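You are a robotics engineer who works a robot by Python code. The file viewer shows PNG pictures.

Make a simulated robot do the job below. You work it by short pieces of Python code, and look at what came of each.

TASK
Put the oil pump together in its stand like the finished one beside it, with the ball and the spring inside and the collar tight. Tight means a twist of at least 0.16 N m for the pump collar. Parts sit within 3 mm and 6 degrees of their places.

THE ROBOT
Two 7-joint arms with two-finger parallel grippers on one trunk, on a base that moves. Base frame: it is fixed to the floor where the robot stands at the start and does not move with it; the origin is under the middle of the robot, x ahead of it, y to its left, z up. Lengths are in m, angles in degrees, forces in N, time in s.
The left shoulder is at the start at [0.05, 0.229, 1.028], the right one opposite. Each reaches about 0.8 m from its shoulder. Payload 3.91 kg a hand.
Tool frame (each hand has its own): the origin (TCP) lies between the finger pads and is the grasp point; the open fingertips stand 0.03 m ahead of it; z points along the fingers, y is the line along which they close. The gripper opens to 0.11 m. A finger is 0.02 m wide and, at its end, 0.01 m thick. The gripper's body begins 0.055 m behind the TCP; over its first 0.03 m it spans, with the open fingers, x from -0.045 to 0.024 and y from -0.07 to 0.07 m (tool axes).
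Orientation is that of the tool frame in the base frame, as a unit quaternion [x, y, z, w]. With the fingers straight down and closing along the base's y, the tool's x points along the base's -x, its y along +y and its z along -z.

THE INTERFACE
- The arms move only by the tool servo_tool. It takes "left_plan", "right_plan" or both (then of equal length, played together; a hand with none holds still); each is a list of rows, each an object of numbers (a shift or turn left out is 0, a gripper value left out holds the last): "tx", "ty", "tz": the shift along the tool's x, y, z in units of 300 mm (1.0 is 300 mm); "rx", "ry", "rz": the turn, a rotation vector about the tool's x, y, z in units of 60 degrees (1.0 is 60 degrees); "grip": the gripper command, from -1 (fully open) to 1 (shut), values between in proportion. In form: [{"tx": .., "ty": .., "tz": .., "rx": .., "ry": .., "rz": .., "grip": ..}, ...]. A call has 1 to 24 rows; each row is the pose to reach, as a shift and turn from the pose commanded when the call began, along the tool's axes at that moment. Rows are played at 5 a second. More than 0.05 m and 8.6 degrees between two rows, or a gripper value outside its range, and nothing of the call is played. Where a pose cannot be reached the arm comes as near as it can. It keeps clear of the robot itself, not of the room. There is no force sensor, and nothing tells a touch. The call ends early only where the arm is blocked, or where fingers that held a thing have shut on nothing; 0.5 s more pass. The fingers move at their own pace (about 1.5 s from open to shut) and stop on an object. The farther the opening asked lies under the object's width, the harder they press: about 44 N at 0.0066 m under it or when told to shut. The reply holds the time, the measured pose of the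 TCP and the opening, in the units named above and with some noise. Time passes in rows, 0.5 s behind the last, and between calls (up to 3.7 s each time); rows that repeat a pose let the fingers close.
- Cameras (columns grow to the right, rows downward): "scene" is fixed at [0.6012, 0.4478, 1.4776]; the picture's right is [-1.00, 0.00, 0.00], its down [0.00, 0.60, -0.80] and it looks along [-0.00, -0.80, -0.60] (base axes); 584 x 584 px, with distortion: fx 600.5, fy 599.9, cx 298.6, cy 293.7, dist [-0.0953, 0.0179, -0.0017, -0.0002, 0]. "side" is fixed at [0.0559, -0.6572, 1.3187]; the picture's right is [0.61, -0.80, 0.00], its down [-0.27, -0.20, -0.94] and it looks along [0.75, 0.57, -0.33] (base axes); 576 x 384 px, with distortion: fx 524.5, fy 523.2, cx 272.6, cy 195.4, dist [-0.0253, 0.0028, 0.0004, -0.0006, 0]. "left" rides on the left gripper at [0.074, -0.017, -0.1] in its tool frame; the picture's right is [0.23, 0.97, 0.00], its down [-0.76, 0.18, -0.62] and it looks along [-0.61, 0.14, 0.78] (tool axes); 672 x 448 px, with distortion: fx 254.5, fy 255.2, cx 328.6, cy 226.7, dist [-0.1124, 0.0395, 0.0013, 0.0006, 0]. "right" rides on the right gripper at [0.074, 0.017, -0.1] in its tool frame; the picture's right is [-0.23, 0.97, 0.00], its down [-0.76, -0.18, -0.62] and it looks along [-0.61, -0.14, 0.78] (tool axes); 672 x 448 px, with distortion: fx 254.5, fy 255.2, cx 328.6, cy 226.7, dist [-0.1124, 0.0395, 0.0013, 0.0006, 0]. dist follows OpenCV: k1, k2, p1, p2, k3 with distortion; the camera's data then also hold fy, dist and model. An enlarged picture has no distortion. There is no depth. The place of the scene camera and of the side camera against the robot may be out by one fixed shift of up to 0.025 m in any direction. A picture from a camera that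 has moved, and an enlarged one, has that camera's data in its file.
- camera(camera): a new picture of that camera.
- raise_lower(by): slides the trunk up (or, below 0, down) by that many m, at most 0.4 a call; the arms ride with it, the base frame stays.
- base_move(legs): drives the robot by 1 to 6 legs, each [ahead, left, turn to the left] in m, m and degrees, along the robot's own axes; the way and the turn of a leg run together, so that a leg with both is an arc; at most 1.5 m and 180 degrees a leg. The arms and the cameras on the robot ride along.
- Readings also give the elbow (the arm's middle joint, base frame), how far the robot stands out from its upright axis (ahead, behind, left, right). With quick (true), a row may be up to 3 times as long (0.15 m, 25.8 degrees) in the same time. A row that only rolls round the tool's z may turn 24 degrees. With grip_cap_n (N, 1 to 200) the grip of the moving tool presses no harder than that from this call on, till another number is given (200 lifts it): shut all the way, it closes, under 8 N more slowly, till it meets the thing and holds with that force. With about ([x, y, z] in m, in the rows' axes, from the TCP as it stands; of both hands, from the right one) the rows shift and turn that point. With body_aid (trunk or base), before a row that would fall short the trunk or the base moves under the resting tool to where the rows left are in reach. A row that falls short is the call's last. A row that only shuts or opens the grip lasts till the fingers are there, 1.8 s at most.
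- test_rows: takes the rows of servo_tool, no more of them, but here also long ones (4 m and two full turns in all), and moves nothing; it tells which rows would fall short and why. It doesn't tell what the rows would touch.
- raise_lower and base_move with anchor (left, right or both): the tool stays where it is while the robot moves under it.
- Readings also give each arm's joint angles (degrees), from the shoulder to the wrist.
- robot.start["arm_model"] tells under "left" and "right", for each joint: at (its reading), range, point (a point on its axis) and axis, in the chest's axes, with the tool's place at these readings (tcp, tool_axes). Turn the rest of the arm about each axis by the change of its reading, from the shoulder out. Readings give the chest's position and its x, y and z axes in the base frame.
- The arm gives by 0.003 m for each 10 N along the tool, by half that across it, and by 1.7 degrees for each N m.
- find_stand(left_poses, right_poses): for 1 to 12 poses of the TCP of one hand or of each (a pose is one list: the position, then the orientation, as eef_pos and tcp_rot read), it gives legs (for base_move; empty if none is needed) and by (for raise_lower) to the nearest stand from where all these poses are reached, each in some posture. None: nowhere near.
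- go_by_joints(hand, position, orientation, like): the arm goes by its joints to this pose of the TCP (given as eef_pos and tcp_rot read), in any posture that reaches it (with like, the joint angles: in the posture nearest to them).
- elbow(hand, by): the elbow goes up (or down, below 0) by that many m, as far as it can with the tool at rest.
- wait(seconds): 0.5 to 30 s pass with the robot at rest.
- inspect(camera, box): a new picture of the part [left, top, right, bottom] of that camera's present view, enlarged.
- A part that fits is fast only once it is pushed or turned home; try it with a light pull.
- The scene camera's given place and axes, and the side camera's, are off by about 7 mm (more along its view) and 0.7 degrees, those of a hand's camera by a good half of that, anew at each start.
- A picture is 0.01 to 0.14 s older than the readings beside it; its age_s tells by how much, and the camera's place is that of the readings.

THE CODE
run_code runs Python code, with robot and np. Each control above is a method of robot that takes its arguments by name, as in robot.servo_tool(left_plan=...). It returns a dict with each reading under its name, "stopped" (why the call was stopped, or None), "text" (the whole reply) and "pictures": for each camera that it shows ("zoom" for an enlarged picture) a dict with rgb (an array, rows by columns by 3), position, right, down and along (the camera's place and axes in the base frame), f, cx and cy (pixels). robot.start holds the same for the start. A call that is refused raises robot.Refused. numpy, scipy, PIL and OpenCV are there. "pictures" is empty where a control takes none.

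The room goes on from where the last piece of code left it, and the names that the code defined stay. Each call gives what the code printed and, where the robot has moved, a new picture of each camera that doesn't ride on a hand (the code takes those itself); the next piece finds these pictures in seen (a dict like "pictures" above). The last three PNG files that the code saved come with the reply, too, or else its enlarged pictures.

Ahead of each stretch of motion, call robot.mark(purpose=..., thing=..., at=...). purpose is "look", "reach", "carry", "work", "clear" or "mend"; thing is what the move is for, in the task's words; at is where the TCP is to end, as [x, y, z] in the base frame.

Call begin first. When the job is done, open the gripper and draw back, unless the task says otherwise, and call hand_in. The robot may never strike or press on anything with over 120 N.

Request:
begin()

```text
The code runs in /workdir/runs/start0.
time: 0.0
left_eef_pos: [0.4747, 0.1026, 1.1187]
left_tcp_rot: [0.0, 1.0, -0.001, 0.001]
left_opening: 0.1103
left_joint angles: [118.8, 19.7, -82.0, 69.1, -69.2, 115.2, -123.9]
left_elbow: [0.3082, 0.3169, 1.1736]
right_eef_pos: [0.3397, -0.2407, 1.2128]
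right_tcp_rot: [0.0, 1.0, 0.0, 0.0]
right_opening: 0.1098
right_joint angles: [-11.5, 144.2, 48.9, 85.7, -34.4, 111.0, -142.7]
right_elbow: [0.1154, -0.3968, 1.2798]
trunk travel left (down, up): [-0.248, 0.255]
robot x, y, heading: [-0.0008, -0.002, 0.1]
stands out: [0.523, 0.295, 0.382, 0.473]
chest position: [-0.0008, 0.0001, 1.0286]
chest axes: [[1.0, 0.0, 0.0], [0.0, 1.0, 0.0], [0.0, 0.0, 1.0]]
at 0 s; pictures: scene, side
```

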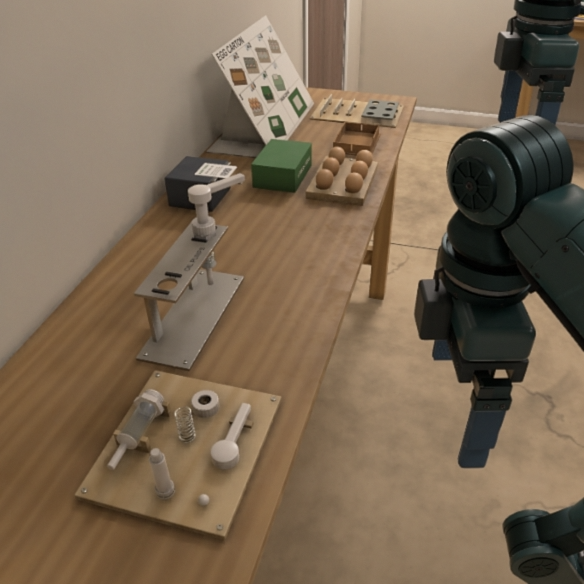

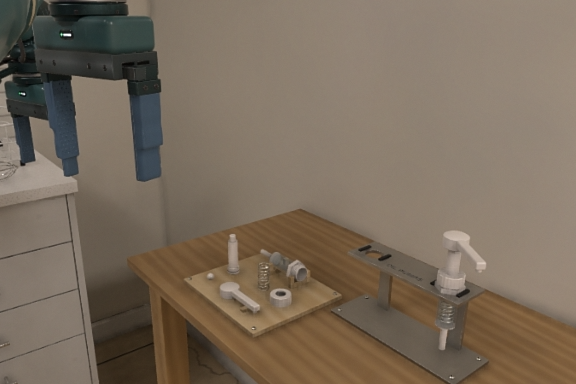

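```python
from PIL import Image
import json
def save(p,name):
    Image.fromarray(p['rgb'].astype(np.uint8)).save(name)
print({k:v for k,v in robot.start.items() if k not in('pictures',)})
r=robot.inspect(camera='scene',box=[70,350,290,550]); z1=r['pictures']['zoom']; save(z1,'a.png'); print({k:v for k,v in z1.items() if k!='rgb'}, z1['rgb'].shape)
r=robot.inspect(camera='scene',box=[110,160,290,380]); z2=r['pictures']['zoom']; save(z2,'b.png')
r=robot.inspect(camera='side',box=[330,210,510,384]); z3=r['pictures']['zoom']; save(z3,'c.png')
```

```text
{'stopped': None, 'text': 'time: 0.0\nleft_eef_pos: [0.4747, 0.1026, 1.1187]\nleft_tcp_rot: [0.0, 1.0, -0.001, 0.001]\nleft_opening: 0.1103\nleft_joint angles: [118.8, 19.7, -82.0, 69.1, -69.2, 115.2, -123.9]\nleft_elbow: [0.3082, 0.3169, 1.1736]\nright_eef_pos: [0.3397, -0.2407, 1.2128]\nright_tcp_rot: [0.0, 1.0, 0.0, 0.0]\nright_opening: 0.1098\nright_joint angles: [-11.5, 144.2, 48.9, 85.7, -34.4, 111.0, -142.7]\nright_elbow: [0.1154, -0.3968, 1.2798]\ntrunk travel left (down, up): [-0.248, 0.255]\nrobot x, y, heading: [-0.0008, -0.002, 0.1]\nstands out: [0.523, 0.295, 0.382, 0.473]\nchest position: [-0.0008, 0.0001, 1.0286]\nchest axes: [[1.0, 0.0, 0.0], [0.0, 1.0, 0.0], [0.0, 0.0, 1.0]]', 'time': 0.0, 'left_eef_pos': [0.4747, 0.1026, 1.1187], 'left_tcp_rot': [0.0, 1.0, -0.001, 0.001], 'left_opening': 0.1103, 'left_joint angles': [118.8, 19.7, -82.0, 69.1, -69.2, 115.2, -123.9], 'left_elbow': [0.3082, 0.3169, 1.1736], 'right_eef_pos': [0.3397, -0.2407, 1.2128], 'right_tcp_rot': [0.0, 1.0, 0.0, 0.0], 'right_opening': 0.1098, 'right_joint angles': [-11.5, 144.2, 48.9, 85.7, -34.4, 111.0, -142.7], 'right_elbow': [0.1154, -0.3968, 1.2798], 'trunk travel left (down, up)': [-0.248, 0.255], 'robot x, y, heading': [-0.0008, -0.002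, 0.1], 'stands out': [0.523, 0.295, 0.382, 0.473], 'chest position': [-0.0008, 0.0001, 1.0286], 'chest axes': [[1.0, 0.0, 0.0], [0.0, 1.0, 0.0], [0.0, 0.0, 1.0]], 'arm_model': {'left': {'at': [118.81, 19.68, -81.97, 69.1, -69.15, 115.16, -123.93], 'range': [[-66.0, 170.0], [-23.0, 147.0], [-147.0, 147.0], [2.0, 144.0], [-164.0, 164.0], [-115.0, 115.0], [-172.0, 172.0]], 'point': [[0.05, 0.1646, 0.0], [0.05, 0.229, 0.0], [0.1267, 0.2603, 0.0422], [0.3103, 0.3147, 0.1463], [0.3725, 0.2556, 0.1937], [0.4754, 0.1024, 0.2807], [0.4755, 0.1024, 0.2257]], 'axis': [[0.0, -1.0, 0.0], [-0.4819, 0.0, 0.8762], [-0.8251, -0.3367, -0.4537], [0.5184, -0.1316, -0.845], [-0.5044, 0.7509, -0.4264], [0.8298, 0.558, 0.001], [-0.0016, 0.0005, 1.0]], 'slides': [False, False, False, False, False, False, False], 'tcp': [0.4757, 0.1023, 0.0907], 'tool_axes': [[-1.0, 0.0003, -0.0016], [0.0003, 1.0, -0.0005], [0.0016, -0.0005, -1.0]]}, 'right': {'at': [-11.54, 144.2, 48.9, 85.71, -34.42, 111.03, -142.68], 'range': [[-66.0, 170.0], [-23.0, 147.0], [-147.0, 147.0], [2.0, 144.0], [-164.0, 164.0], [-115.0, 115.0], [-172.0, 172.0]], 'point': [[0.05, -0.1646, 0.0], [0.05, -0.229, 0.0], [0.0651, -0.2834, 0.0739], [0.1149, -0.3981, 0.2524], [0.1883, -0.3564, 0.3022], [0.3398, -0.241, 0.3755], [0.3398, -0.241, 0.3205]], 'axis': [[0.0, -1.0, 0.0], [-0.9798, 0.0, 0.2], [0.1622, -0.5849, 0.7947], [-0.6614, 0.5332, 0.5275], [0.7424, 0.5657, 0.359], [-0.6061, 0.7954, -0.0002], [0.0002, -0.0001, -1.0]], 'slides': [False, False, False, False, False, False, False], 'tcp': [0.3398, -0.241, 0.1855], 'tool_axes': [[-1.0, 0.0003, -0.0002], [0.0003, 1.0, -0.0001], [0.0002, -0.0001, -1.0]]}}}
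{'position': array([0.6012, 0.4478, 1.4776]), 'right': array([-1.    ,  0.0042,  0.    ]), 'down': array([ 0.0025,  0.6045, -0.7966]), 'along': array([-0.0034, -0.7966, -0.6045]), 'f': 1541.0, 'cx': 606.0, 'cy': -121.2, 'age_s': 0.017} (584, 584, 3)
at 0 s; pictures: a.png, b.png, c.png
```

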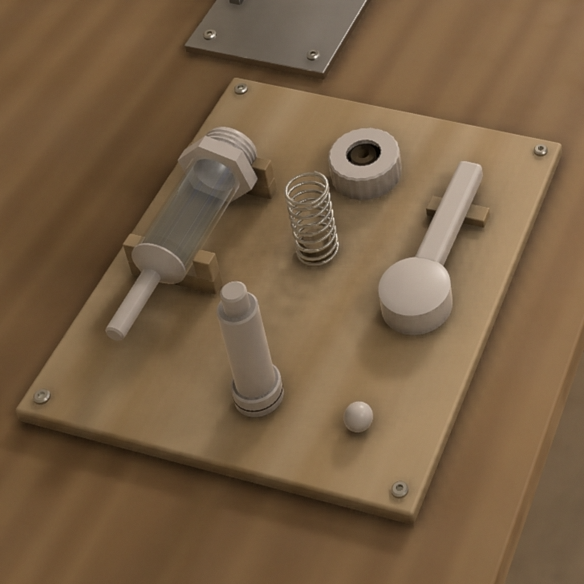

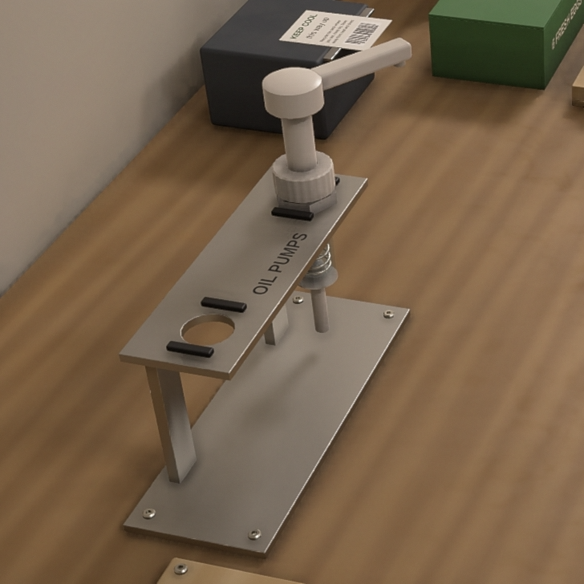

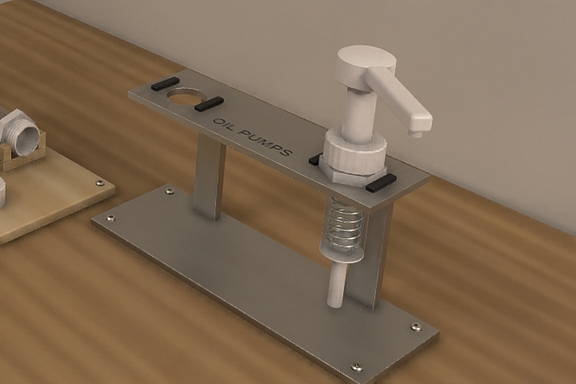

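```python
r=robot.inspect(camera='side',box=[180,220,350,340]); z4=r['pictures']['zoom']; save(z4,'a.png')
r=robot.inspect(camera='side',box=[400,220,520,360]); z5=r['pictures']['zoom']; save(z5,'b.png')
r=robot.camera(camera='left'); L0=r['pictures']['left']; save(L0,'c.png'); print({k:v for k,v in L0.items() if k!='rgb'})
```

```text
{'position': array([0.4007, 0.0865, 1.2193]), 'right': array([-0.228 ,  0.9737, -0.001 ]), 'down': array([0.7602, 0.1786, 0.6247]), 'along': array([ 0.6084,  0.1416, -0.7809]), 'f': 254.5, 'cx': 328.6, 'cy': 226.7, 'fy': 255.2, 'dist': array([-0.1124,  0.0395,  0.0013,  0.0006,  0.    ]), 'model': 'radial', 'age_s': 0.031}
at 0 s; pictures: a.png, b.png, c.png
```

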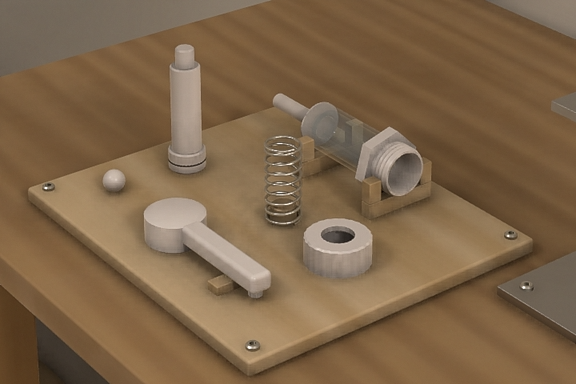

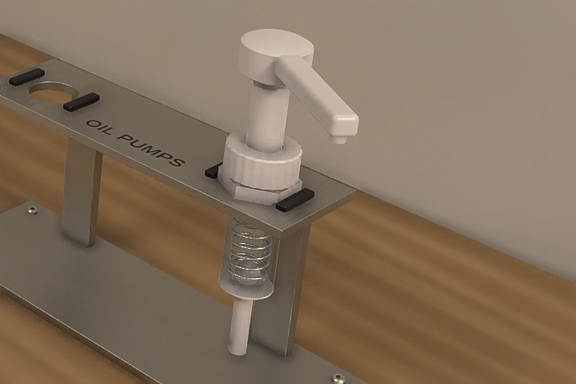

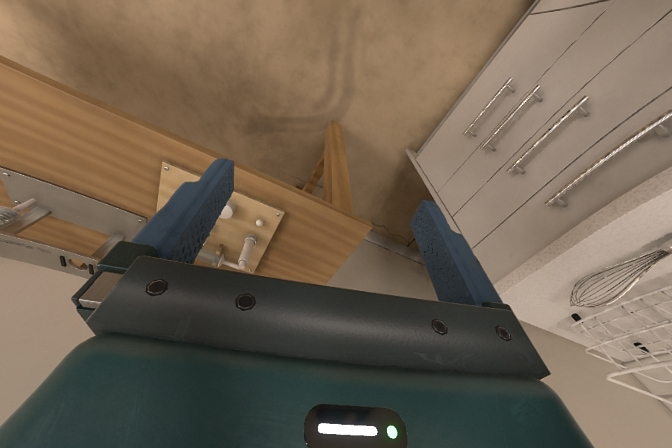

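```python
import cv2
from scipy.spatial.transform import Rotation as Rot
from scipy.optimize import least_squares
np.set_printoptions(precision=4,suppress=True)
def ray(p,u,v):
    fy=p.get('fy',p['f'])
    if 'dist' in p and p['dist'] is not None:
        K=np.array([[p['f'],0,p['cx']],[0,fy,p['cy']],[0,0,1.]])
        x,y=cv2.undistortPointsIter(np.array([[[u,v]]],float),K,np.array(p['dist'],float),None,None,(3,50,1e-9))[0,0]
    else: x=(u-p['cx'])/p['f']; y=(v-p['cy'])/fy
    d=x*np.array(p['right'])+y*np.array(p['down'])+np.array(p['along'])
    return np.array(p['position'],float), d/np.linalg.norm(d)
def proj(p,X):
    d=np.array(X,float)-np.array(p['position'])
    z=d@np.array(p['along']); x=d@np.array(p['right'])/z; y=d@np.array(p['down'])/z
    if 'dist' in p and p['dist'] is not None:
        k1,k2,p1,p2,k3=p['dist']; r2=x*x+y*y; s=1+k1*r2+k2*r2*r2+k3*r2**3
        x,y=x*s+2*p1*x*y+p2*(r2+2*x*x), y*s+p1*(r2+2*y*y)+2*p2*x*y
    return np.stack([p['f']*x+p['cx'],p.get('fy',p['f'])*y+p['cy']],-1)
def tri(*obs):
    A=np.zeros((3,3));b=np.zeros(3);R=[]
    for p,u,v in obs:
        o,d=ray(p,u,v);M=np.eye(3)-np.outer(d,d);A+=M;b+=M@o;R.append((o,M))
    X=np.linalg.solve(A,b)
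    return X,[round(float(np.linalg.norm(M@(X-o))),4) for o,M in R]
def onz(p,u,v,z):
    o,d=ray(p,u,v);return o+d*(z-o[2])/d[2]
r=robot.camera(camera='right'); R0=r['pictures']['right']; save(R0,'a.png')
r=robot.inspect(camera='left',box=[140,140,310,290]); zl=r['pictures']['zoom']; save(zl,'b.png')
r=robot.inspect(camera='left',box=[0,150,170,290]); zl2=r['pictures']['zoom']; save(zl2,'c.png')
pts={'tray s near ball':((399,489),(49,186)),'tray s head':((540,149),(252,345)),'tray s body':((241,89),(510,235)),'ball':((358,416),(114,181)),'plunger top':((234,290),(184,48)),'collar top':((364,152),(338,234)),'head top':((415,284),(175,211)),'stand s':((313,55),(527,286))}
for k,(a,b) in pts.items(): print(k,*tri((z1,*a),(z4,*b)))
pts={'hole':((207,329),(186,96)),'headtop':((292,82),(366,56)),'s1':((149,513),(170,191)),'s2':((254,534),(111,218)),'s3':((389,314),(356,366)),'s4':((298,299),(416,326))}
for k,(a,b) in pts.items(): print(k,*tri((z2,*a),(z3,*b)))
```

```text
tray s near ball [0.6985 0.0415 0.8096] [0.0018, 0.0018]
tray s head [ 0.6384 -0.1723  0.8113] [0.0018, 0.0018]
tray s body [ 0.8208 -0.2221  0.8108] [0.0012, 0.0012]
ball [0.7213 0.0063 0.815 ] [0.0013, 0.0013]
plunger top [ 0.7732 -0.0093  0.8918] [0.0011, 0.0011]
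collar top [ 0.7371 -0.1562  0.8267] [0.0017, 0.0017]
head top [ 0.6997 -0.0639  0.827 ] [0.0019, 0.0019]
stand s [ 0.7827 -0.2558  0.8072] [0.0015, 0.0015]
hole [ 0.8037 -0.3058  0.9259] [0.0004, 0.0004]
headtop [ 0.7629 -0.4505  1.0134] [0.0002, 0.0002]
s1 [ 0.8507 -0.2746  0.8076] [0.0012, 0.0012]
s2 [ 0.7827 -0.2558  0.8073] [0.0013, 0.0013]
s3 [ 0.7176 -0.4824  0.8106] [0.0014, 0.0014]
s4 [ 0.7859 -0.5013  0.8106] [0.0011, 0.0011]
at 0 s; pictures: a.png, b.png, c.png
```

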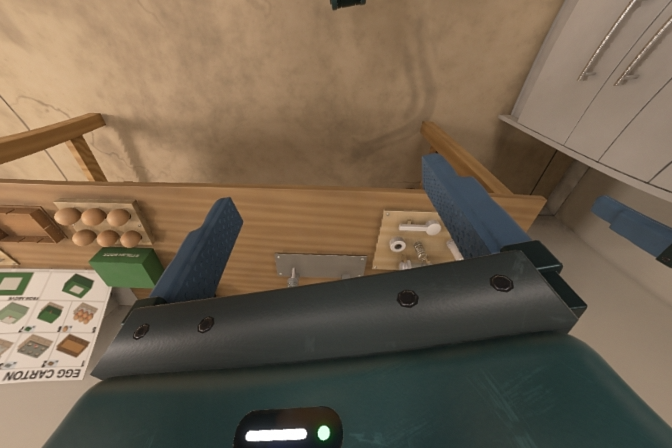

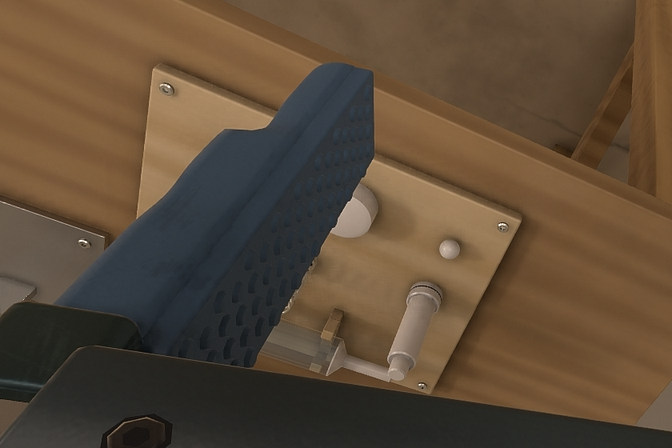

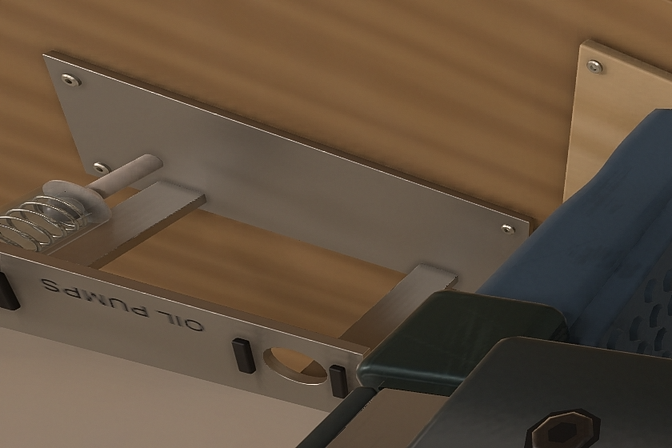

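```python
from PIL import ImageDraw
full={}
for c in ('scene','side','left','right'): full[c]=robot.camera(camera=c)['pictures'][c]
def zoom_at(cam,X,k=6,fp=None):
    fp=fp or robot.camera(camera=cam)['pictures'][cam]
    H,W=fp['rgb'].shape[:2]; u,v=proj(fp,X); w,h=W/k,H/k
    l=int(np.clip(round(u-w/2),0,W-w)); t=int(np.clip(round(v-h/2),0,H-h))
    return robot.inspect(camera=cam,box=[l,t,int(l+round(w)),int(t+round(h))])['pictures']['zoom']
def up(p,s=2):
    q=dict(p); q['rgb']=cv2.resize(p['rgb'].astype(np.uint8),None,fx=s,fy=s,interpolation=cv2.INTER_CUBIC)
    q['f']=p['f']*s; q['cx']=(p['cx']+.5)*s-.5; q['cy']=(p['cy']+.5)*s-.5
    if 'fy' in p:q['fy']=p['fy']*s
    return q
zb1=up(zoom_at('scene',[0.81,-0.11,0.83],6),1.6); save(zb1,'a.png')
zb2=up(zoom_at('side',[0.80,-0.12,0.83],6)); save(zb2,'b.png')
zb3=up(zoom_at('side',[0.763,-0.45,0.97],5)); save(zb3,'c.png')
```

```text
at 0 s; pictures: a.png, b.png, c.png
```

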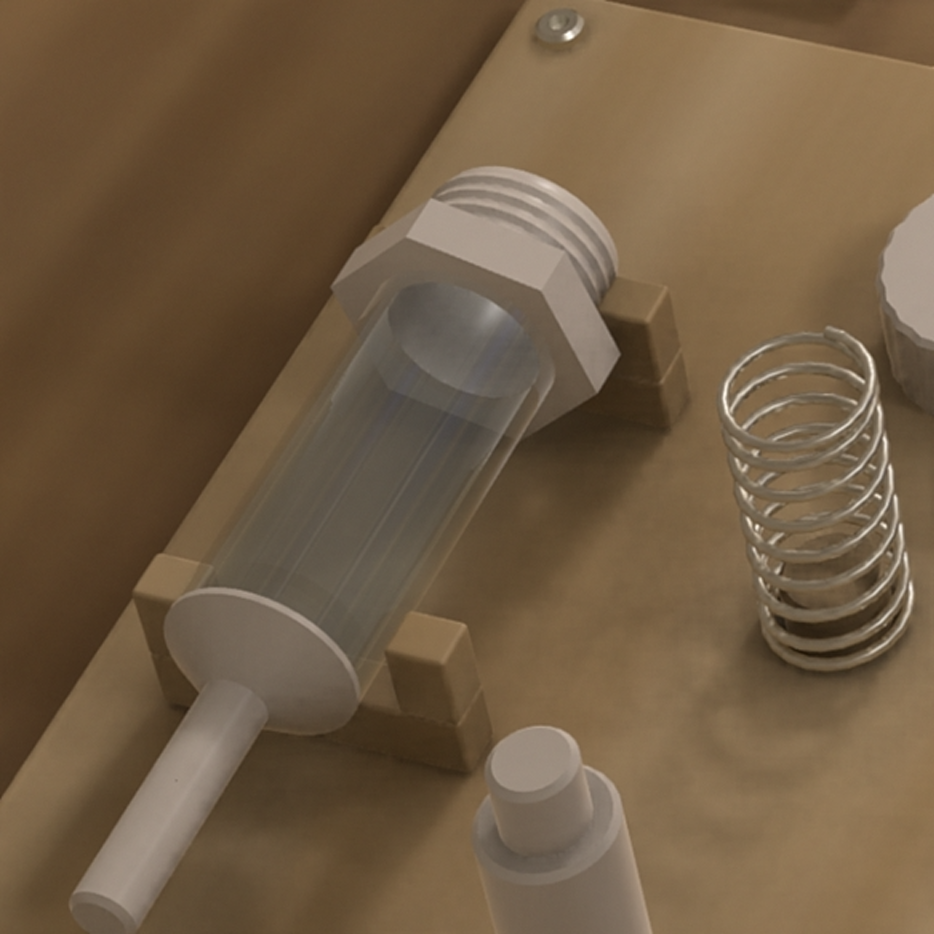

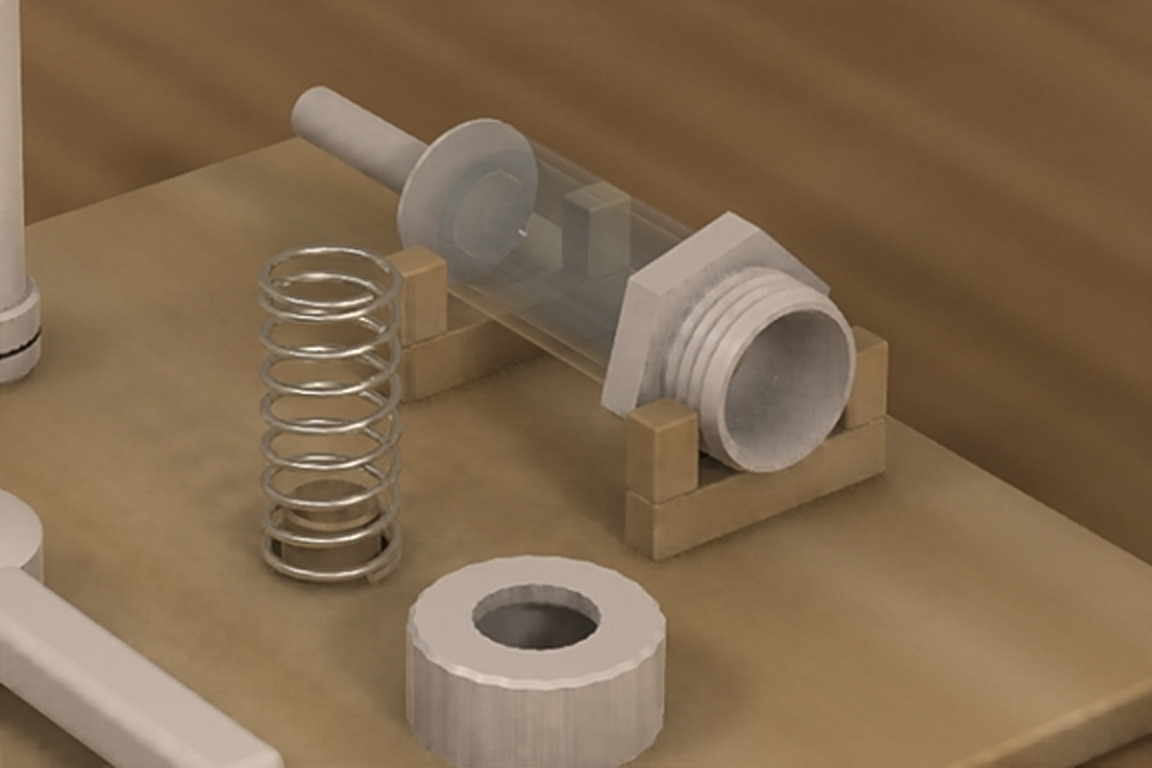

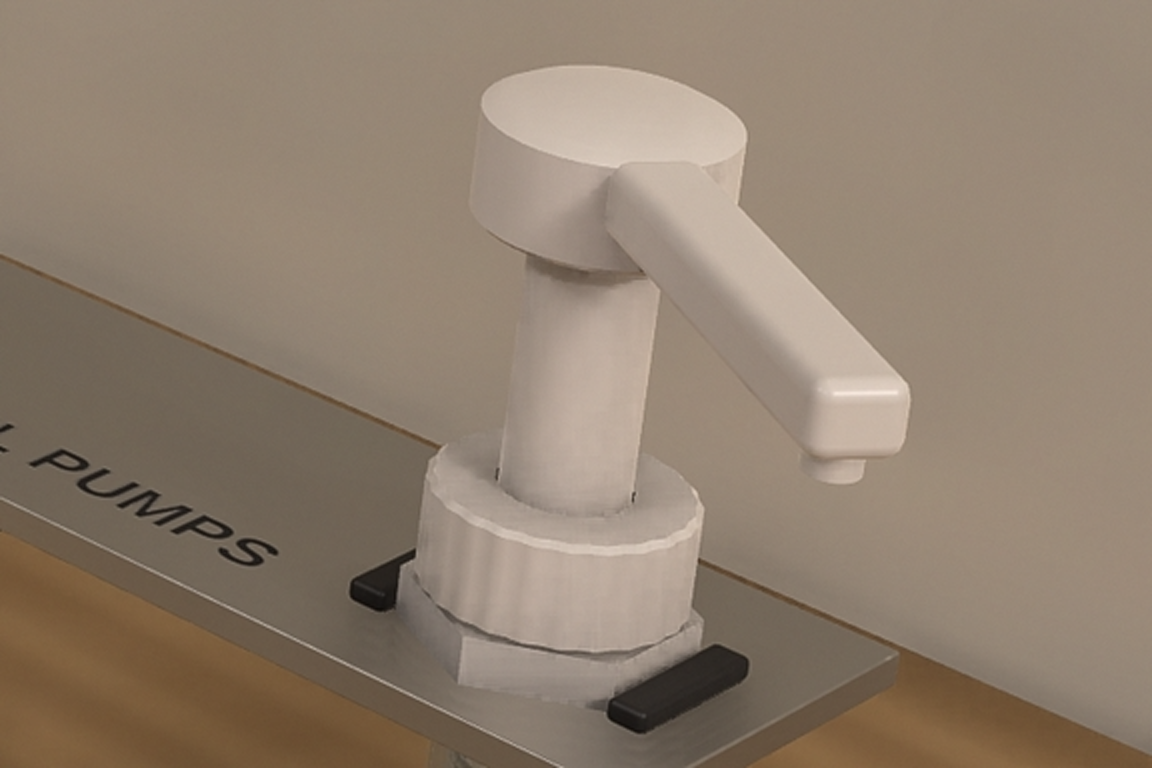

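```python
zb4=up(zoom_at('side',[0.735,-0.04,0.84],5)); save(zb4,'a.png')
zb5=up(zoom_at('scene',[0.8037,-0.3058,0.926],6),1.6); save(zb5,'b.png')
zb6=up(zoom_at('side',[0.763,-0.45,0.875],5)); save(zb6,'c.png')
```

```text
at 0 s; pictures: a.png, b.png, c.png
```

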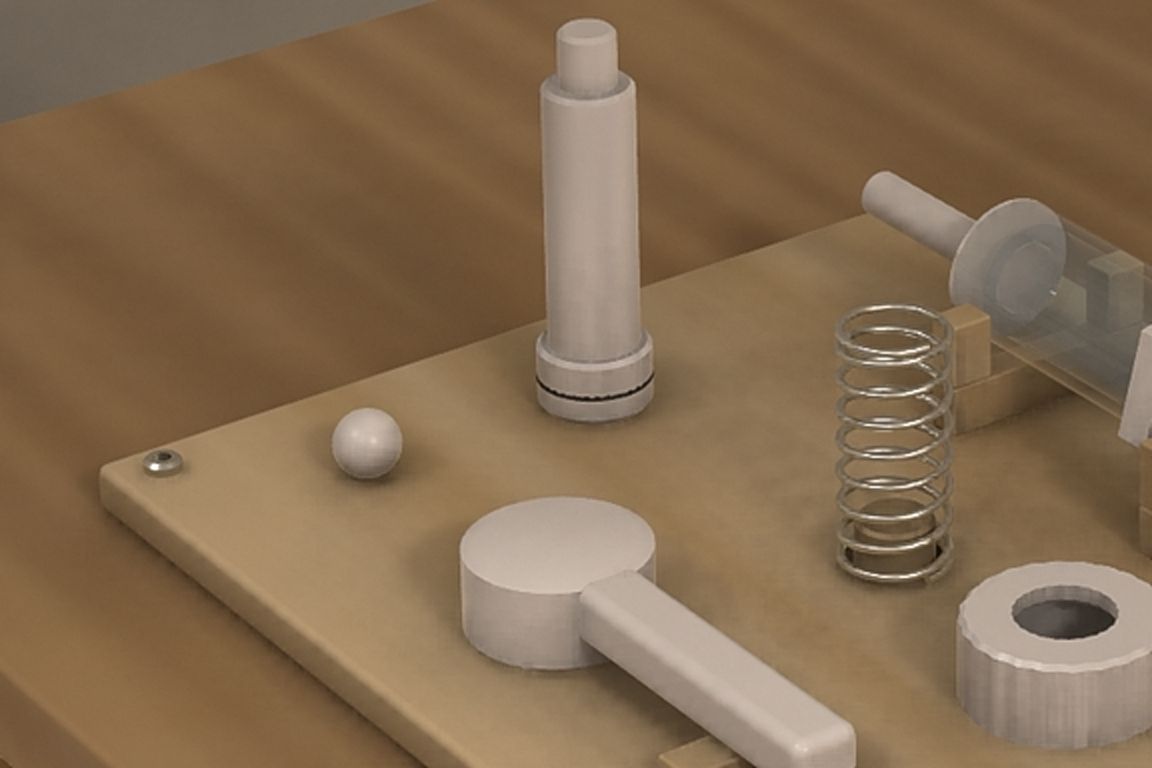

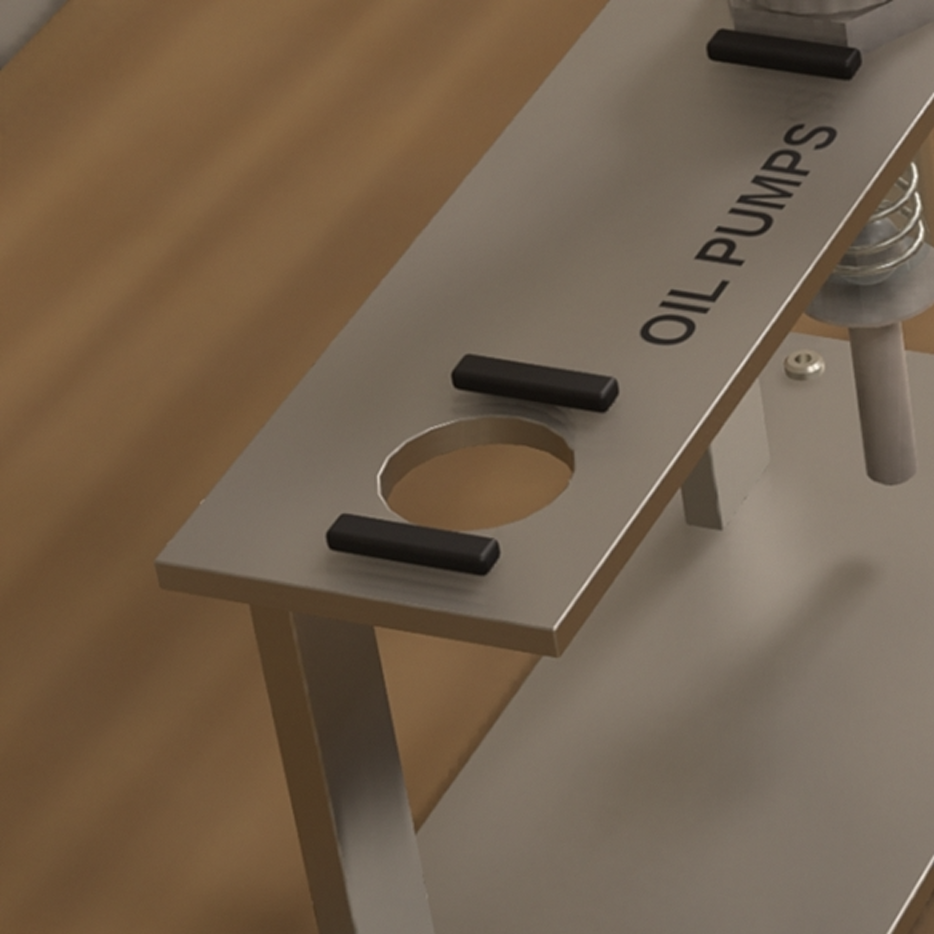

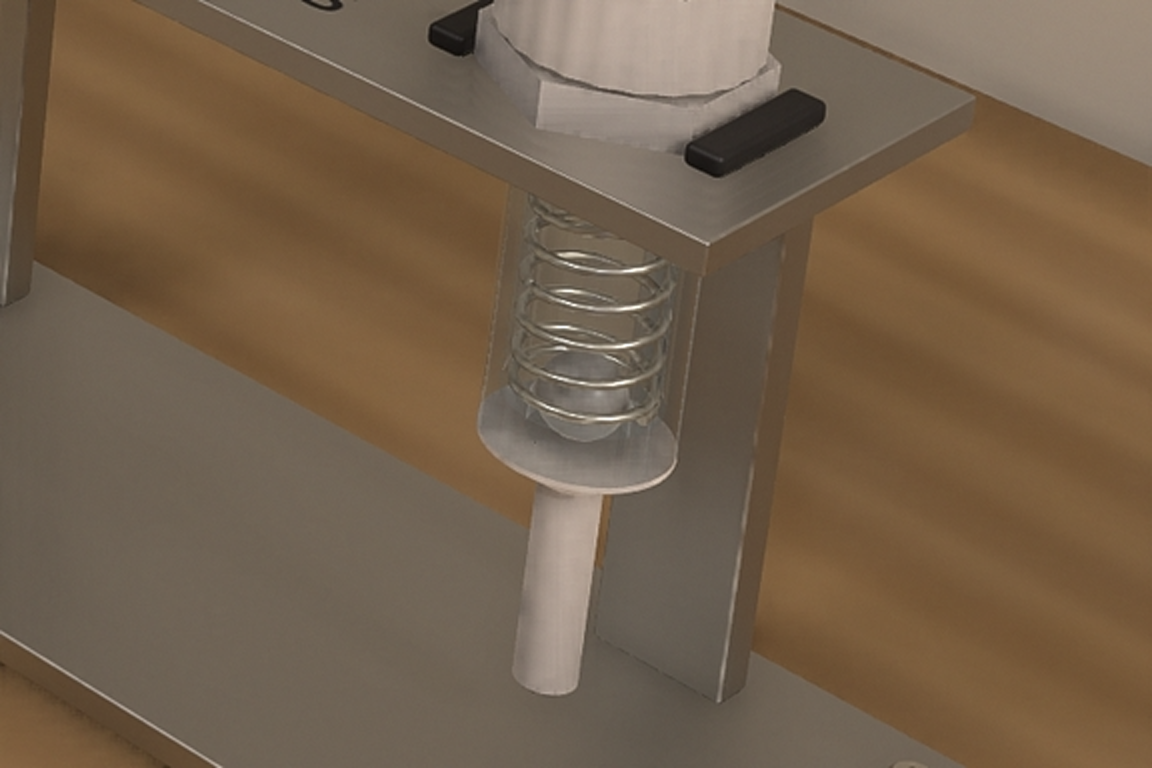

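```python
LM={'T1':[0.6985,0.0415,0.8096],'T2':[0.6384,-0.1723,0.8113],'T3':[0.8208,-0.2221,0.8108],'T4':[0.881,-0.009,0.809],
'S1':[0.8507,-0.2746,0.8076],'S2':[0.7827,-0.2558,0.8073],'S3':[0.7176,-0.4824,0.8106],'S4':[0.7859,-0.5013,0.8106]}
def crop(p,uv,half=24,s=5,label=''):
    u0=int(round(uv[0]))-half; v0=int(round(uv[1]))-half
    im=Image.fromarray(p['rgb'].astype(np.uint8)).crop((u0,v0,u0+2*half,v0+2*half)).resize((2*half*s,2*half*s),Image.BICUBIC)
    q={k:v for k,v in p.items() if k!='rgb'}; q['f']=p['f']*s; q['cx']=(p['cx']-u0+.5)*s-.5; q['cy']=(p['cy']-v0+.5)*s-.5
    if 'fy' in p:q['fy']=p['fy']*s
    d=ImageDraw.Draw(im); d.text((3,3),label,fill=(255,255,0))
    q['rgb']=np.array(im); return q
def montage(ps,ncol,name):
    h,w=ps[0]['rgb'].shape[:2]; nr=-(-len(ps)//ncol); M=np.zeros((nr*h,ncol*w,3),np.uint8); out=[]
    for i,p in enumerate(ps):
        r_,c_=divmod(i,ncol); M[r_*h:(r_+1)*h,c_*w:(c_+1)*w]=p['rgb']
        q={k:v for k,v in p.items() if k!='rgb'}; q['cx']=p['cx']+c_*w; q['cy']=p['cy']+r_*h; out.append(q)
    Image.fromarray(M).save(name); return out
MO={}
for cam,fn in (('scene','a.png'),('side','b.png')):
    ps=[]
    for k,X in LM.items():
        z=zoom_at(cam,X,6,full[cam]); ps.append(crop(z,proj(z,X),40,3,cam+' '+k))
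    MO[cam]=dict(zip(LM,montage(ps,4,fn)))
ps=[];ks=[('left','T1'),('left','T2'),('left','T4'),('left','S2'),('left','S3'),('left','S4'),('right','T2'),('right','S2'),('right','S3'),('right','S1'),('right','S4')]
for cam,k in ks:
    X=LM[k]; z=zoom_at(cam,X,6,full[cam]); ps.append(crop(z,proj(z,X),70,2,cam+' '+k))
MO['h']=dict(zip(ks,montage(ps,4,'c.png')))
```

```text
at 0 s; pictures: a.png, b.png, c.png
```

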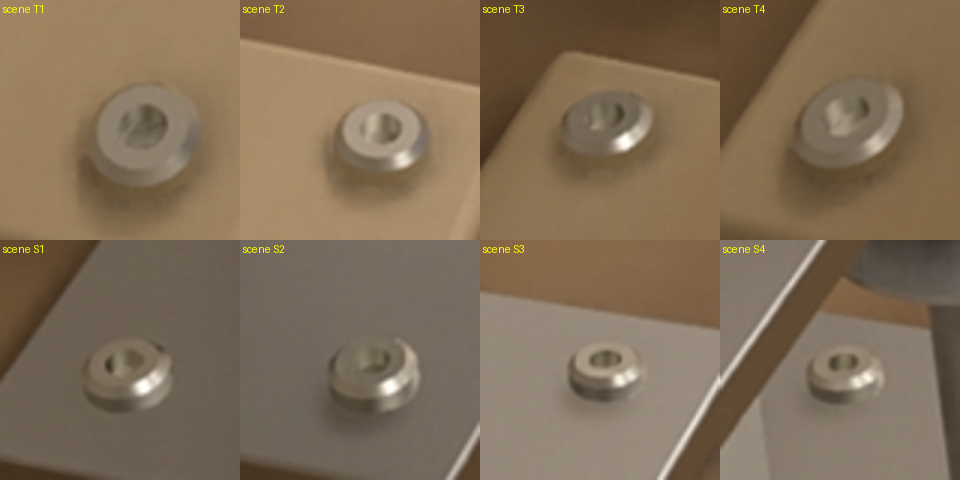

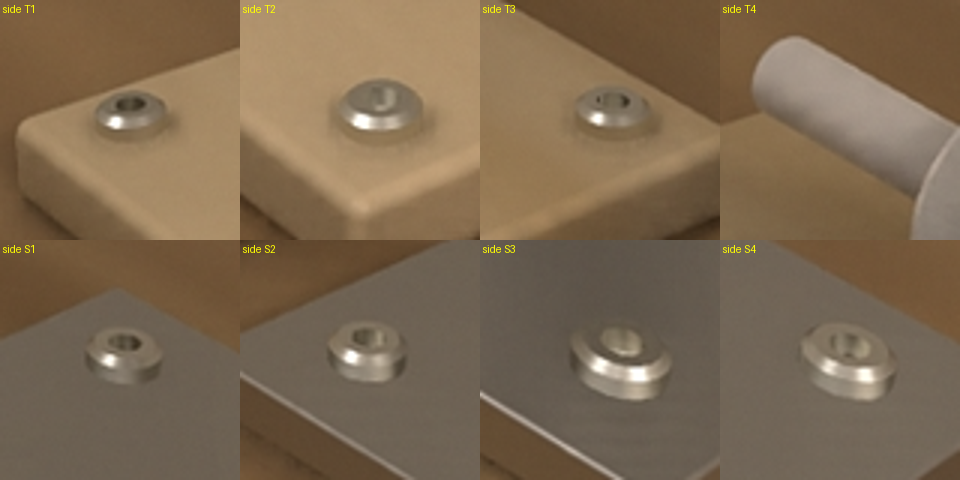

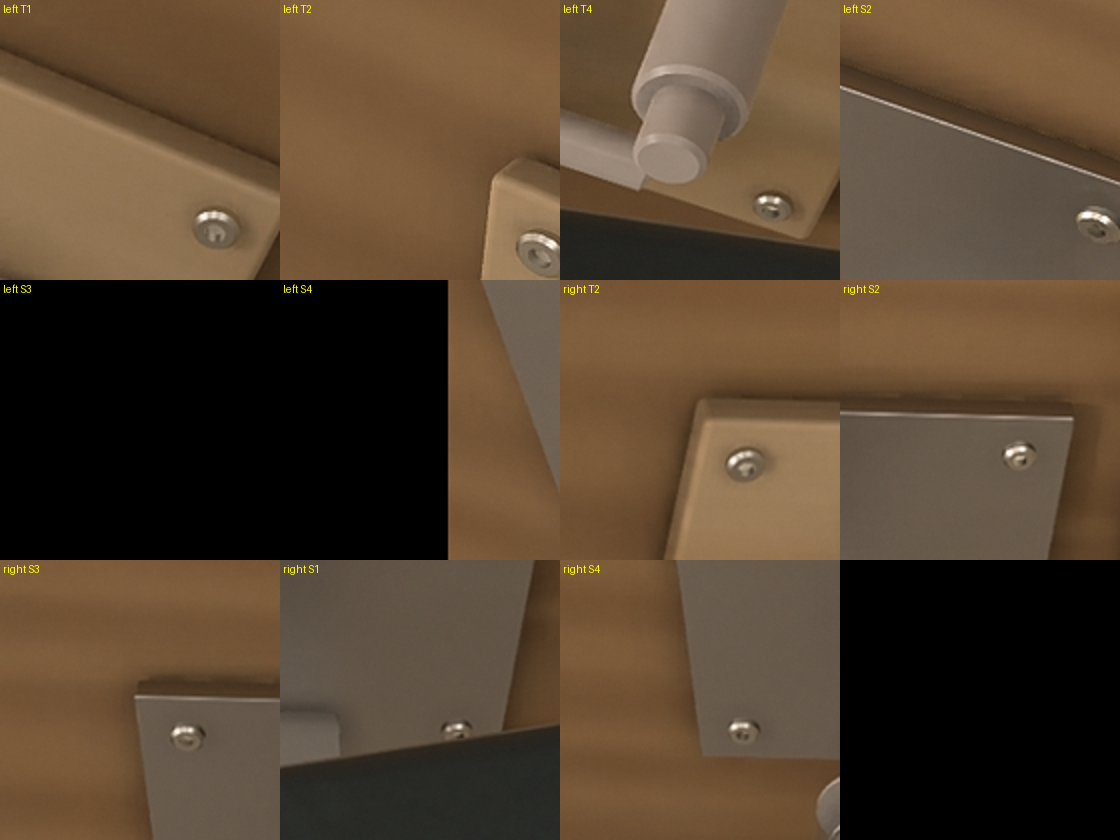

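```python
OBS=[]
def add(cam,p,name,u,v,view=0,sig=None):
    OBS.append(dict(cam=cam,p={k:x for k,x in p.items() if k!='rgb'},name=name,uv=np.array([u,v],float),view=view,sig=sig))
for k,uv in dict(T1=(144,126),T2=(381,128),T3=(604,115),T4=(846,115),S1=(125,363),S2=(370,360),S3=(605,360),S4=(843,362)).items(): add('scene',MO['scene'][k],k,*uv)
for k,uv in dict(T1=(130,104),T2=(380,98),T3=(614,100),S1=(124,342),S2=(368,338),S3=(622,342),S4=(849,345)).items(): add('side',MO['side'][k],k,*uv)
for k,uv in {('left','T1'):(217,232),('left','T2'):(538,256),('left','T4'):(772,209),('left','S2'):(1097,228),('right','T2'):(746,467),('right','S2'):(1020,459),('right','S3'):(187,740),('right','S1'):(457,735),('right','S4'):(743,734)}.items(): add(k[0],MO['h'][k],k[1],*uv)
P1=tri((z2,120,354),(z3,181,68))[0];P2=tri((z2,229,373),(z3,128,91))[0];P3=tri((z2,367,178),(z3,370,207))[0];P4=P3+P1-P2
print(P1,P2,P3,P4)
LM2={'P1':P1,'P2':P2,'P3':P3,'P4':P4,'ball':[0.7213,0.0063,0.815],'ptop':[0.7732,-0.0093,0.8918],'ctop':[0.7371,-0.1562,0.8267],'hole':[0.8037,-0.3058,0.9259]}
for cam,fn in (('scene','a.png'),('side','b.png')):
    ps=[]
    for k,X in LM2.items():
        z=zoom_at(cam,X,6,full[cam]); ps.append(crop(z,proj(z,X),70,2,cam+' '+k))
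    MO[cam+'2']=dict(zip(LM2,montage(ps,4,fn)))

def corr(p,c):
    q=dict(p); R=np.array([p['right'],p['down'],p['along']],float).T
    U,_,Vt=np.linalg.svd(R); R=U@Vt
    R2=R@Rot.from_rotvec(c[3:6]).as_matrix()
    q['position']=np.array(p['position'])+R@c[:3]+(c[6:9] if len(c)>6 else 0)
    q['right'],q['down'],q['along']=R2.T; return q
CAMS=['scene','side','left','right']
X0={**{k:np.array(v,float) for k,v in LM.items()},**{k:np.array(v,float) for k,v in LM2.items()}}
def BA(verbose=True):
    global CC,XX,VV
    names=sorted({o['name'] for o in OBS}); views=sorted({(o['cam'],o['view']) for o in OBS if o['cam'] in('left','right')})
    def unpack(x):
        C={c:x[6*i:6*i+6] for i,c in enumerate(CAMS)}
        for c in CAMS[:2]: C[c]=np.r_[C[c],x[24:27]]
        P={n:x[27+3*i:30+3*i] for i,n in enumerate(names)}
        o=27+3*len(names); V={v:x[o+6*i:o+6*i+6] for i,v in enumerate(views)}
        return C,P,V
    def res(x):
        C,P,V=unpack(x); r=[]
        for o in OBS:
            c=C[o['cam']]
            if o['cam'] in('left','right'): c=c+V[(o['cam'],o['view'])]
            p=corr(o['p'],c); d=np.linalg.norm(P[o['name']]-p['position'])
            r+=list((proj(p,P[o['name']])-o['uv'])/p['f']*((P[o['name']]-p['position'])@p['along'])/(o['sig'] or 0.0002))
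        for i,c in enumerate(CAMS):
            s=1 if i<2 else .55
            r+=list(x[6*i:6*i+3]/(s*np.array([.004,.004,.006])))+list(x[6*i+3:6*i+6]/(s*np.radians(.45)))
        r+=list(x[24:27]/.015)
        for v in views: r+=list(V[v][:3]/.0003)+list(V[v][3:]/np.radians(.06))
        for g in 'TSP':
            zs=[P[g+str(i)][2] for i in range(1,5) if g+str(i) in P]
            if zs: r+=list((np.array(zs)-np.mean(zs))/.0001)
        r+=EXTRA(C,P)
        return np.array(r)
    x=np.r_[np.zeros(27),np.concatenate([X0[n] for n in names]),np.zeros(6*len(views))]
    s=least_squares(res,x,x_scale=1e-3); CC,XX,VV=unpack(s.x)
    sd=np.sqrt(np.diag(np.linalg.inv(s.jac.T@s.jac)))
    if verbose:
        print('cost',2*s.cost,len(s.fun)-len(x))
        for c in CAMS: print(c,CC[c][:3]*1000,np.degrees(CC[c][3:6]),CC[c][6:]*1000)
        for i,n in enumerate(names): print(n,XX[n],(sd[27+3*i:30+3*i]*1000).round(1))
        for i,o in enumerate(OBS):
            if np.abs(s.fun[2*i:2*i+2]).max()>2.5: print('  big',o['cam'],o['view'],o['name'],s.fun[2*i:2*i+2])
EXTRA=lambda C,P:[]
add('left',zl2,'S3',69.5,80,sig=.0005); add('left',zl2,'S4',100,169,sig=.0006)
BA()
```

```text
[ 0.8488 -0.279   0.9268] [ 0.7845 -0.2647  0.9252] [ 0.7241 -0.4763  0.928 ] [ 0.7884 -0.4905  0.9296]
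cost 15.235263161872872 36
scene [-1.3791 -0.017   0.8046] [-0.3383 -0.7209  0.1128] [5.6849 6.503  4.0408]
side [-1.197  -0.3573 -1.0316] [ 0.0344  0.2286 -0.0351] [5.6849 6.503  4.0408]
left [ 0.4857 -1.3107 -0.7676] [-0.1104 -0.4232 -0.0041] []
right [-0.0482  1.2569  0.9163] [-0.0546  0.236  -0.0438] []
S1 [ 0.8708 -0.2648  0.8068] [3.8 2.7 3.4]
S2 [ 0.8019 -0.246   0.8069] [3.5 2.5 3.3]
S3 [ 0.7392 -0.4757  0.8068] [3.4 3.4 3.3]
S4 [ 0.8081 -0.4947  0.8069] [3.7 3.5 3.4]
T1 [0.7138 0.0523 0.8111] [3.  2.1 3.3]
T2 [ 0.6553 -0.162   0.811 ] [2.8 2.1 3.3]
T3 [ 0.8403 -0.2126  0.811 ] [3.6 2.5 3.3]
T4 [0.8986 0.0016 0.811 ] [3.9 2.3 3.3]
at 0 s; pictures: a.png, b.png
```

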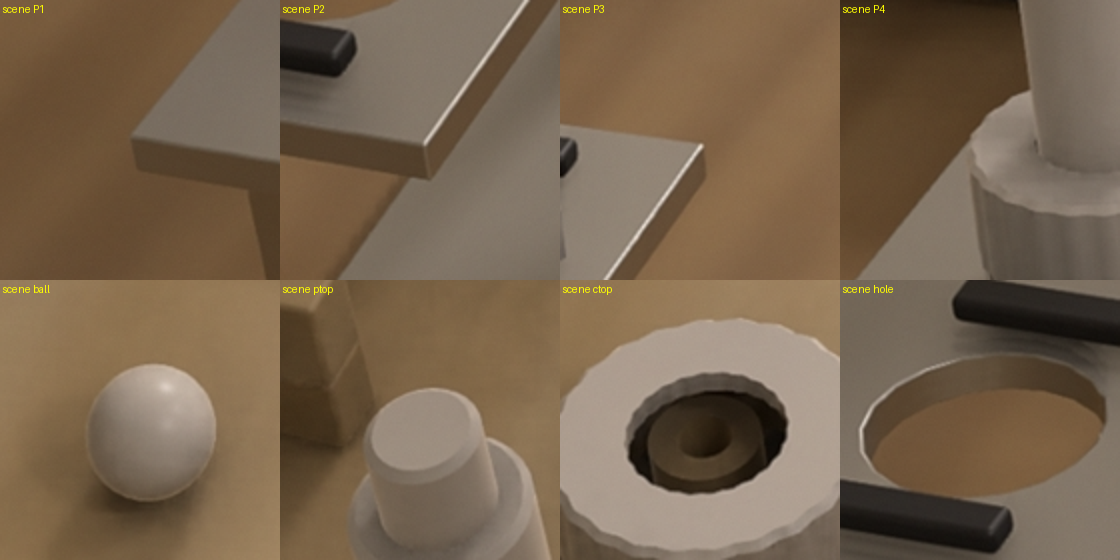

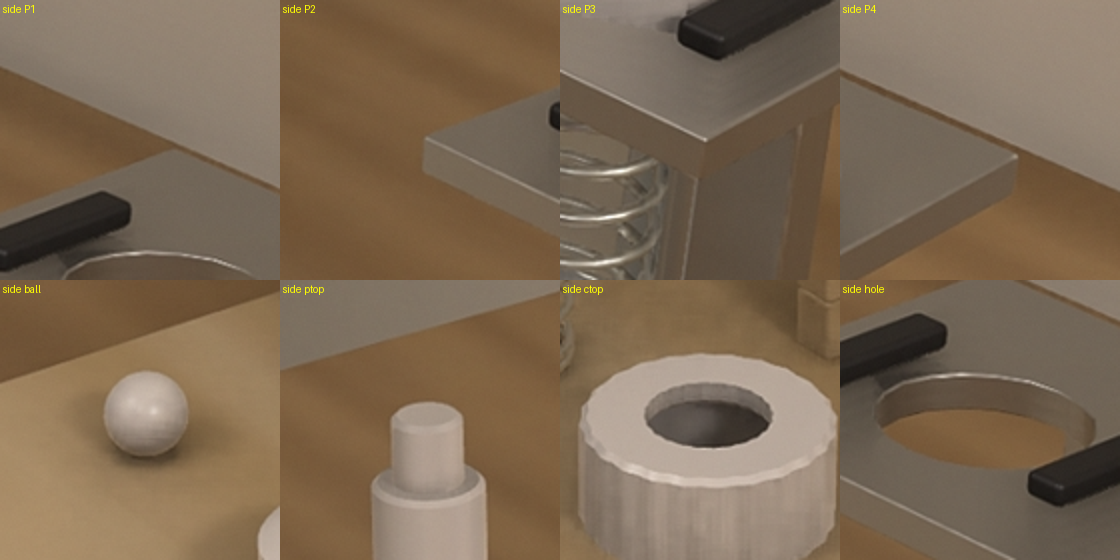

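```python
for k,uv in dict(P1=(131,137),P2=(425,146),P3=(702,144),ball=(151.5,432),ptop=(421,430),ctop=(707,433),hole=(983,425)).items(): add('scene',MO['scene2'][k],k,*uv)
for k,uv in dict(P1=(176,149),P2=(424,139),P3=(706,140),P4=(1018,155),ball=(146,414),ptop=(427,415),ctop=(708,415),hole=(985,422)).items(): add('side',MO['side2'][k],k,*uv)
add('left',MO['h'][('left','T4')],'ptop',670,163); add('left',zl,'ball',449.5,248.5,sig=.0003)
def EXTRA(C,P):
    r=[]
    for g in 'TSP':
        a,b,c,d=[P[g+str(i)] for i in range(1,5)]
        r+=list((a+c-b-d)[:2]/.0001); u=a-b;v=c-b
        r.append(u@v/max(np.linalg.norm(u),np.linalg.norm(v))/.0001)
    return r
BA()
def cp(cam,p,view=None):
    c=CC[cam]
    if view is not None and (cam,view) in VV: c=c+VV[(cam,view)]
    return corr(p,c)
st=robot.start
def T_of(r,h): return np.array(r[h+'_eef_pos']),Rot.from_quat(r[h+'_tcp_rot']).as_matrix()
def draw(p,pts=(),lines=(),col=(255,0,0),rad=2):
    q=dict(p); im=np.ascontiguousarray(p['rgb'].astype(np.uint8)).copy()
    for X in pts:
        u,v=proj(p,X); cv2.circle(im,(int(round(u*16)),int(round(v*16))),rad*16,col,1,cv2.LINE_AA,4)
    for Ls in lines:
        uv=np.round(proj(p,np.array(Ls))*16).astype(np.int32); cv2.polylines(im,[uv],False,col,1,cv2.LINE_AA,4)
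    q['rgb']=im; return q
def fing(r,h):
    t,R=T_of(r,h); o=r[h+'_opening']/2; Ls=[]
    for s in(1,-1):
        Ls.append([t+R@np.array(v) for v in [(-.01,s*o,-.02),(-.01,s*o,.03),(.01,s*o,.03),(.01,s*o,-.02)]])
        Ls.append([t+R@np.array(v) for v in [(-.01,s*o,.03),(-.01,s*(o+.01),.03),(.01,s*(o+.01),.03),(.01,s*o,.03)]])
    return Ls
z=up(zoom_at('scene',[0.4747,0.1576,1.105],5,full['scene']),1.5); fa=z; save(draw(cp('scene',z),lines=fing(st,'left')),'a.png')
z=up(robot.inspect(camera='side',box=[0,80,180,200])['pictures']['zoom']); fb=z; save(draw(cp('side',z),lines=fing(st,'left')+fing(st,'right')),'b.png')
z=up(robot.inspect(camera='left',box=[160,110,490,330])['pictures']['zoom']); fc=z; save(draw(cp('left',z),lines=fing(st,'left')),'c.png')
```

```text
cost 24.564972223655246 59
scene [-1.6398 -0.8146  0.197 ] [-0.4148 -0.7219  0.106 ] [5.8032 6.4114 5.0312]
side [-1.5573  0.3429 -0.5719] [ 0.0589  0.246  -0.0391] [5.8032 6.4114 5.0312]
left [ 0.4492 -1.5345 -0.7756] [-0.1952 -0.4144 -0.0212] []
right [0.0647 1.4379 0.9087] [-0.0857  0.2563 -0.0325] []
P1 [ 0.8711 -0.2733  0.9254] [3.6 2.4 2.9]
P2 [ 0.8033 -0.2549  0.9254] [3.3 2.3 2.9]
P3 [ 0.7451 -0.4686  0.9254] [3.2 3.  2.9]
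P4 [ 0.813  -0.487   0.9254] [3.5 3.1 2.9]
S1 [ 0.8714 -0.2646  0.8073] [3.7 2.4 3.3]
S2 [ 0.8024 -0.2458  0.8073] [3.4 2.3 3.3]
S3 [ 0.7397 -0.4754  0.8072] [3.2 3.  3.3]
S4 [ 0.8087 -0.4943  0.8073] [3.5 3.2 3.3]
T1 [0.7143 0.0525 0.8115] [2.9 2.  3.3]
T2 [ 0.6557 -0.1618  0.8115] [2.7 2.  3.3]
T3 [ 0.8408 -0.2124  0.8115] [3.5 2.3 3.3]
T4 [0.8994 0.0018 0.8115] [3.8 2.2 3.3]
ball [0.7379 0.0174 0.8158] [3.  2.  3.3]
ctop [ 0.7554 -0.1454  0.8259] [3.1 2.  3.2]
hole [ 0.8232 -0.2965  0.9254] [3.4 2.5 2.9]
ptop [0.7904 0.0018 0.8935] [3.2 2.  3. ]
at 0 s; pictures: a.png, b.png, c.png
```

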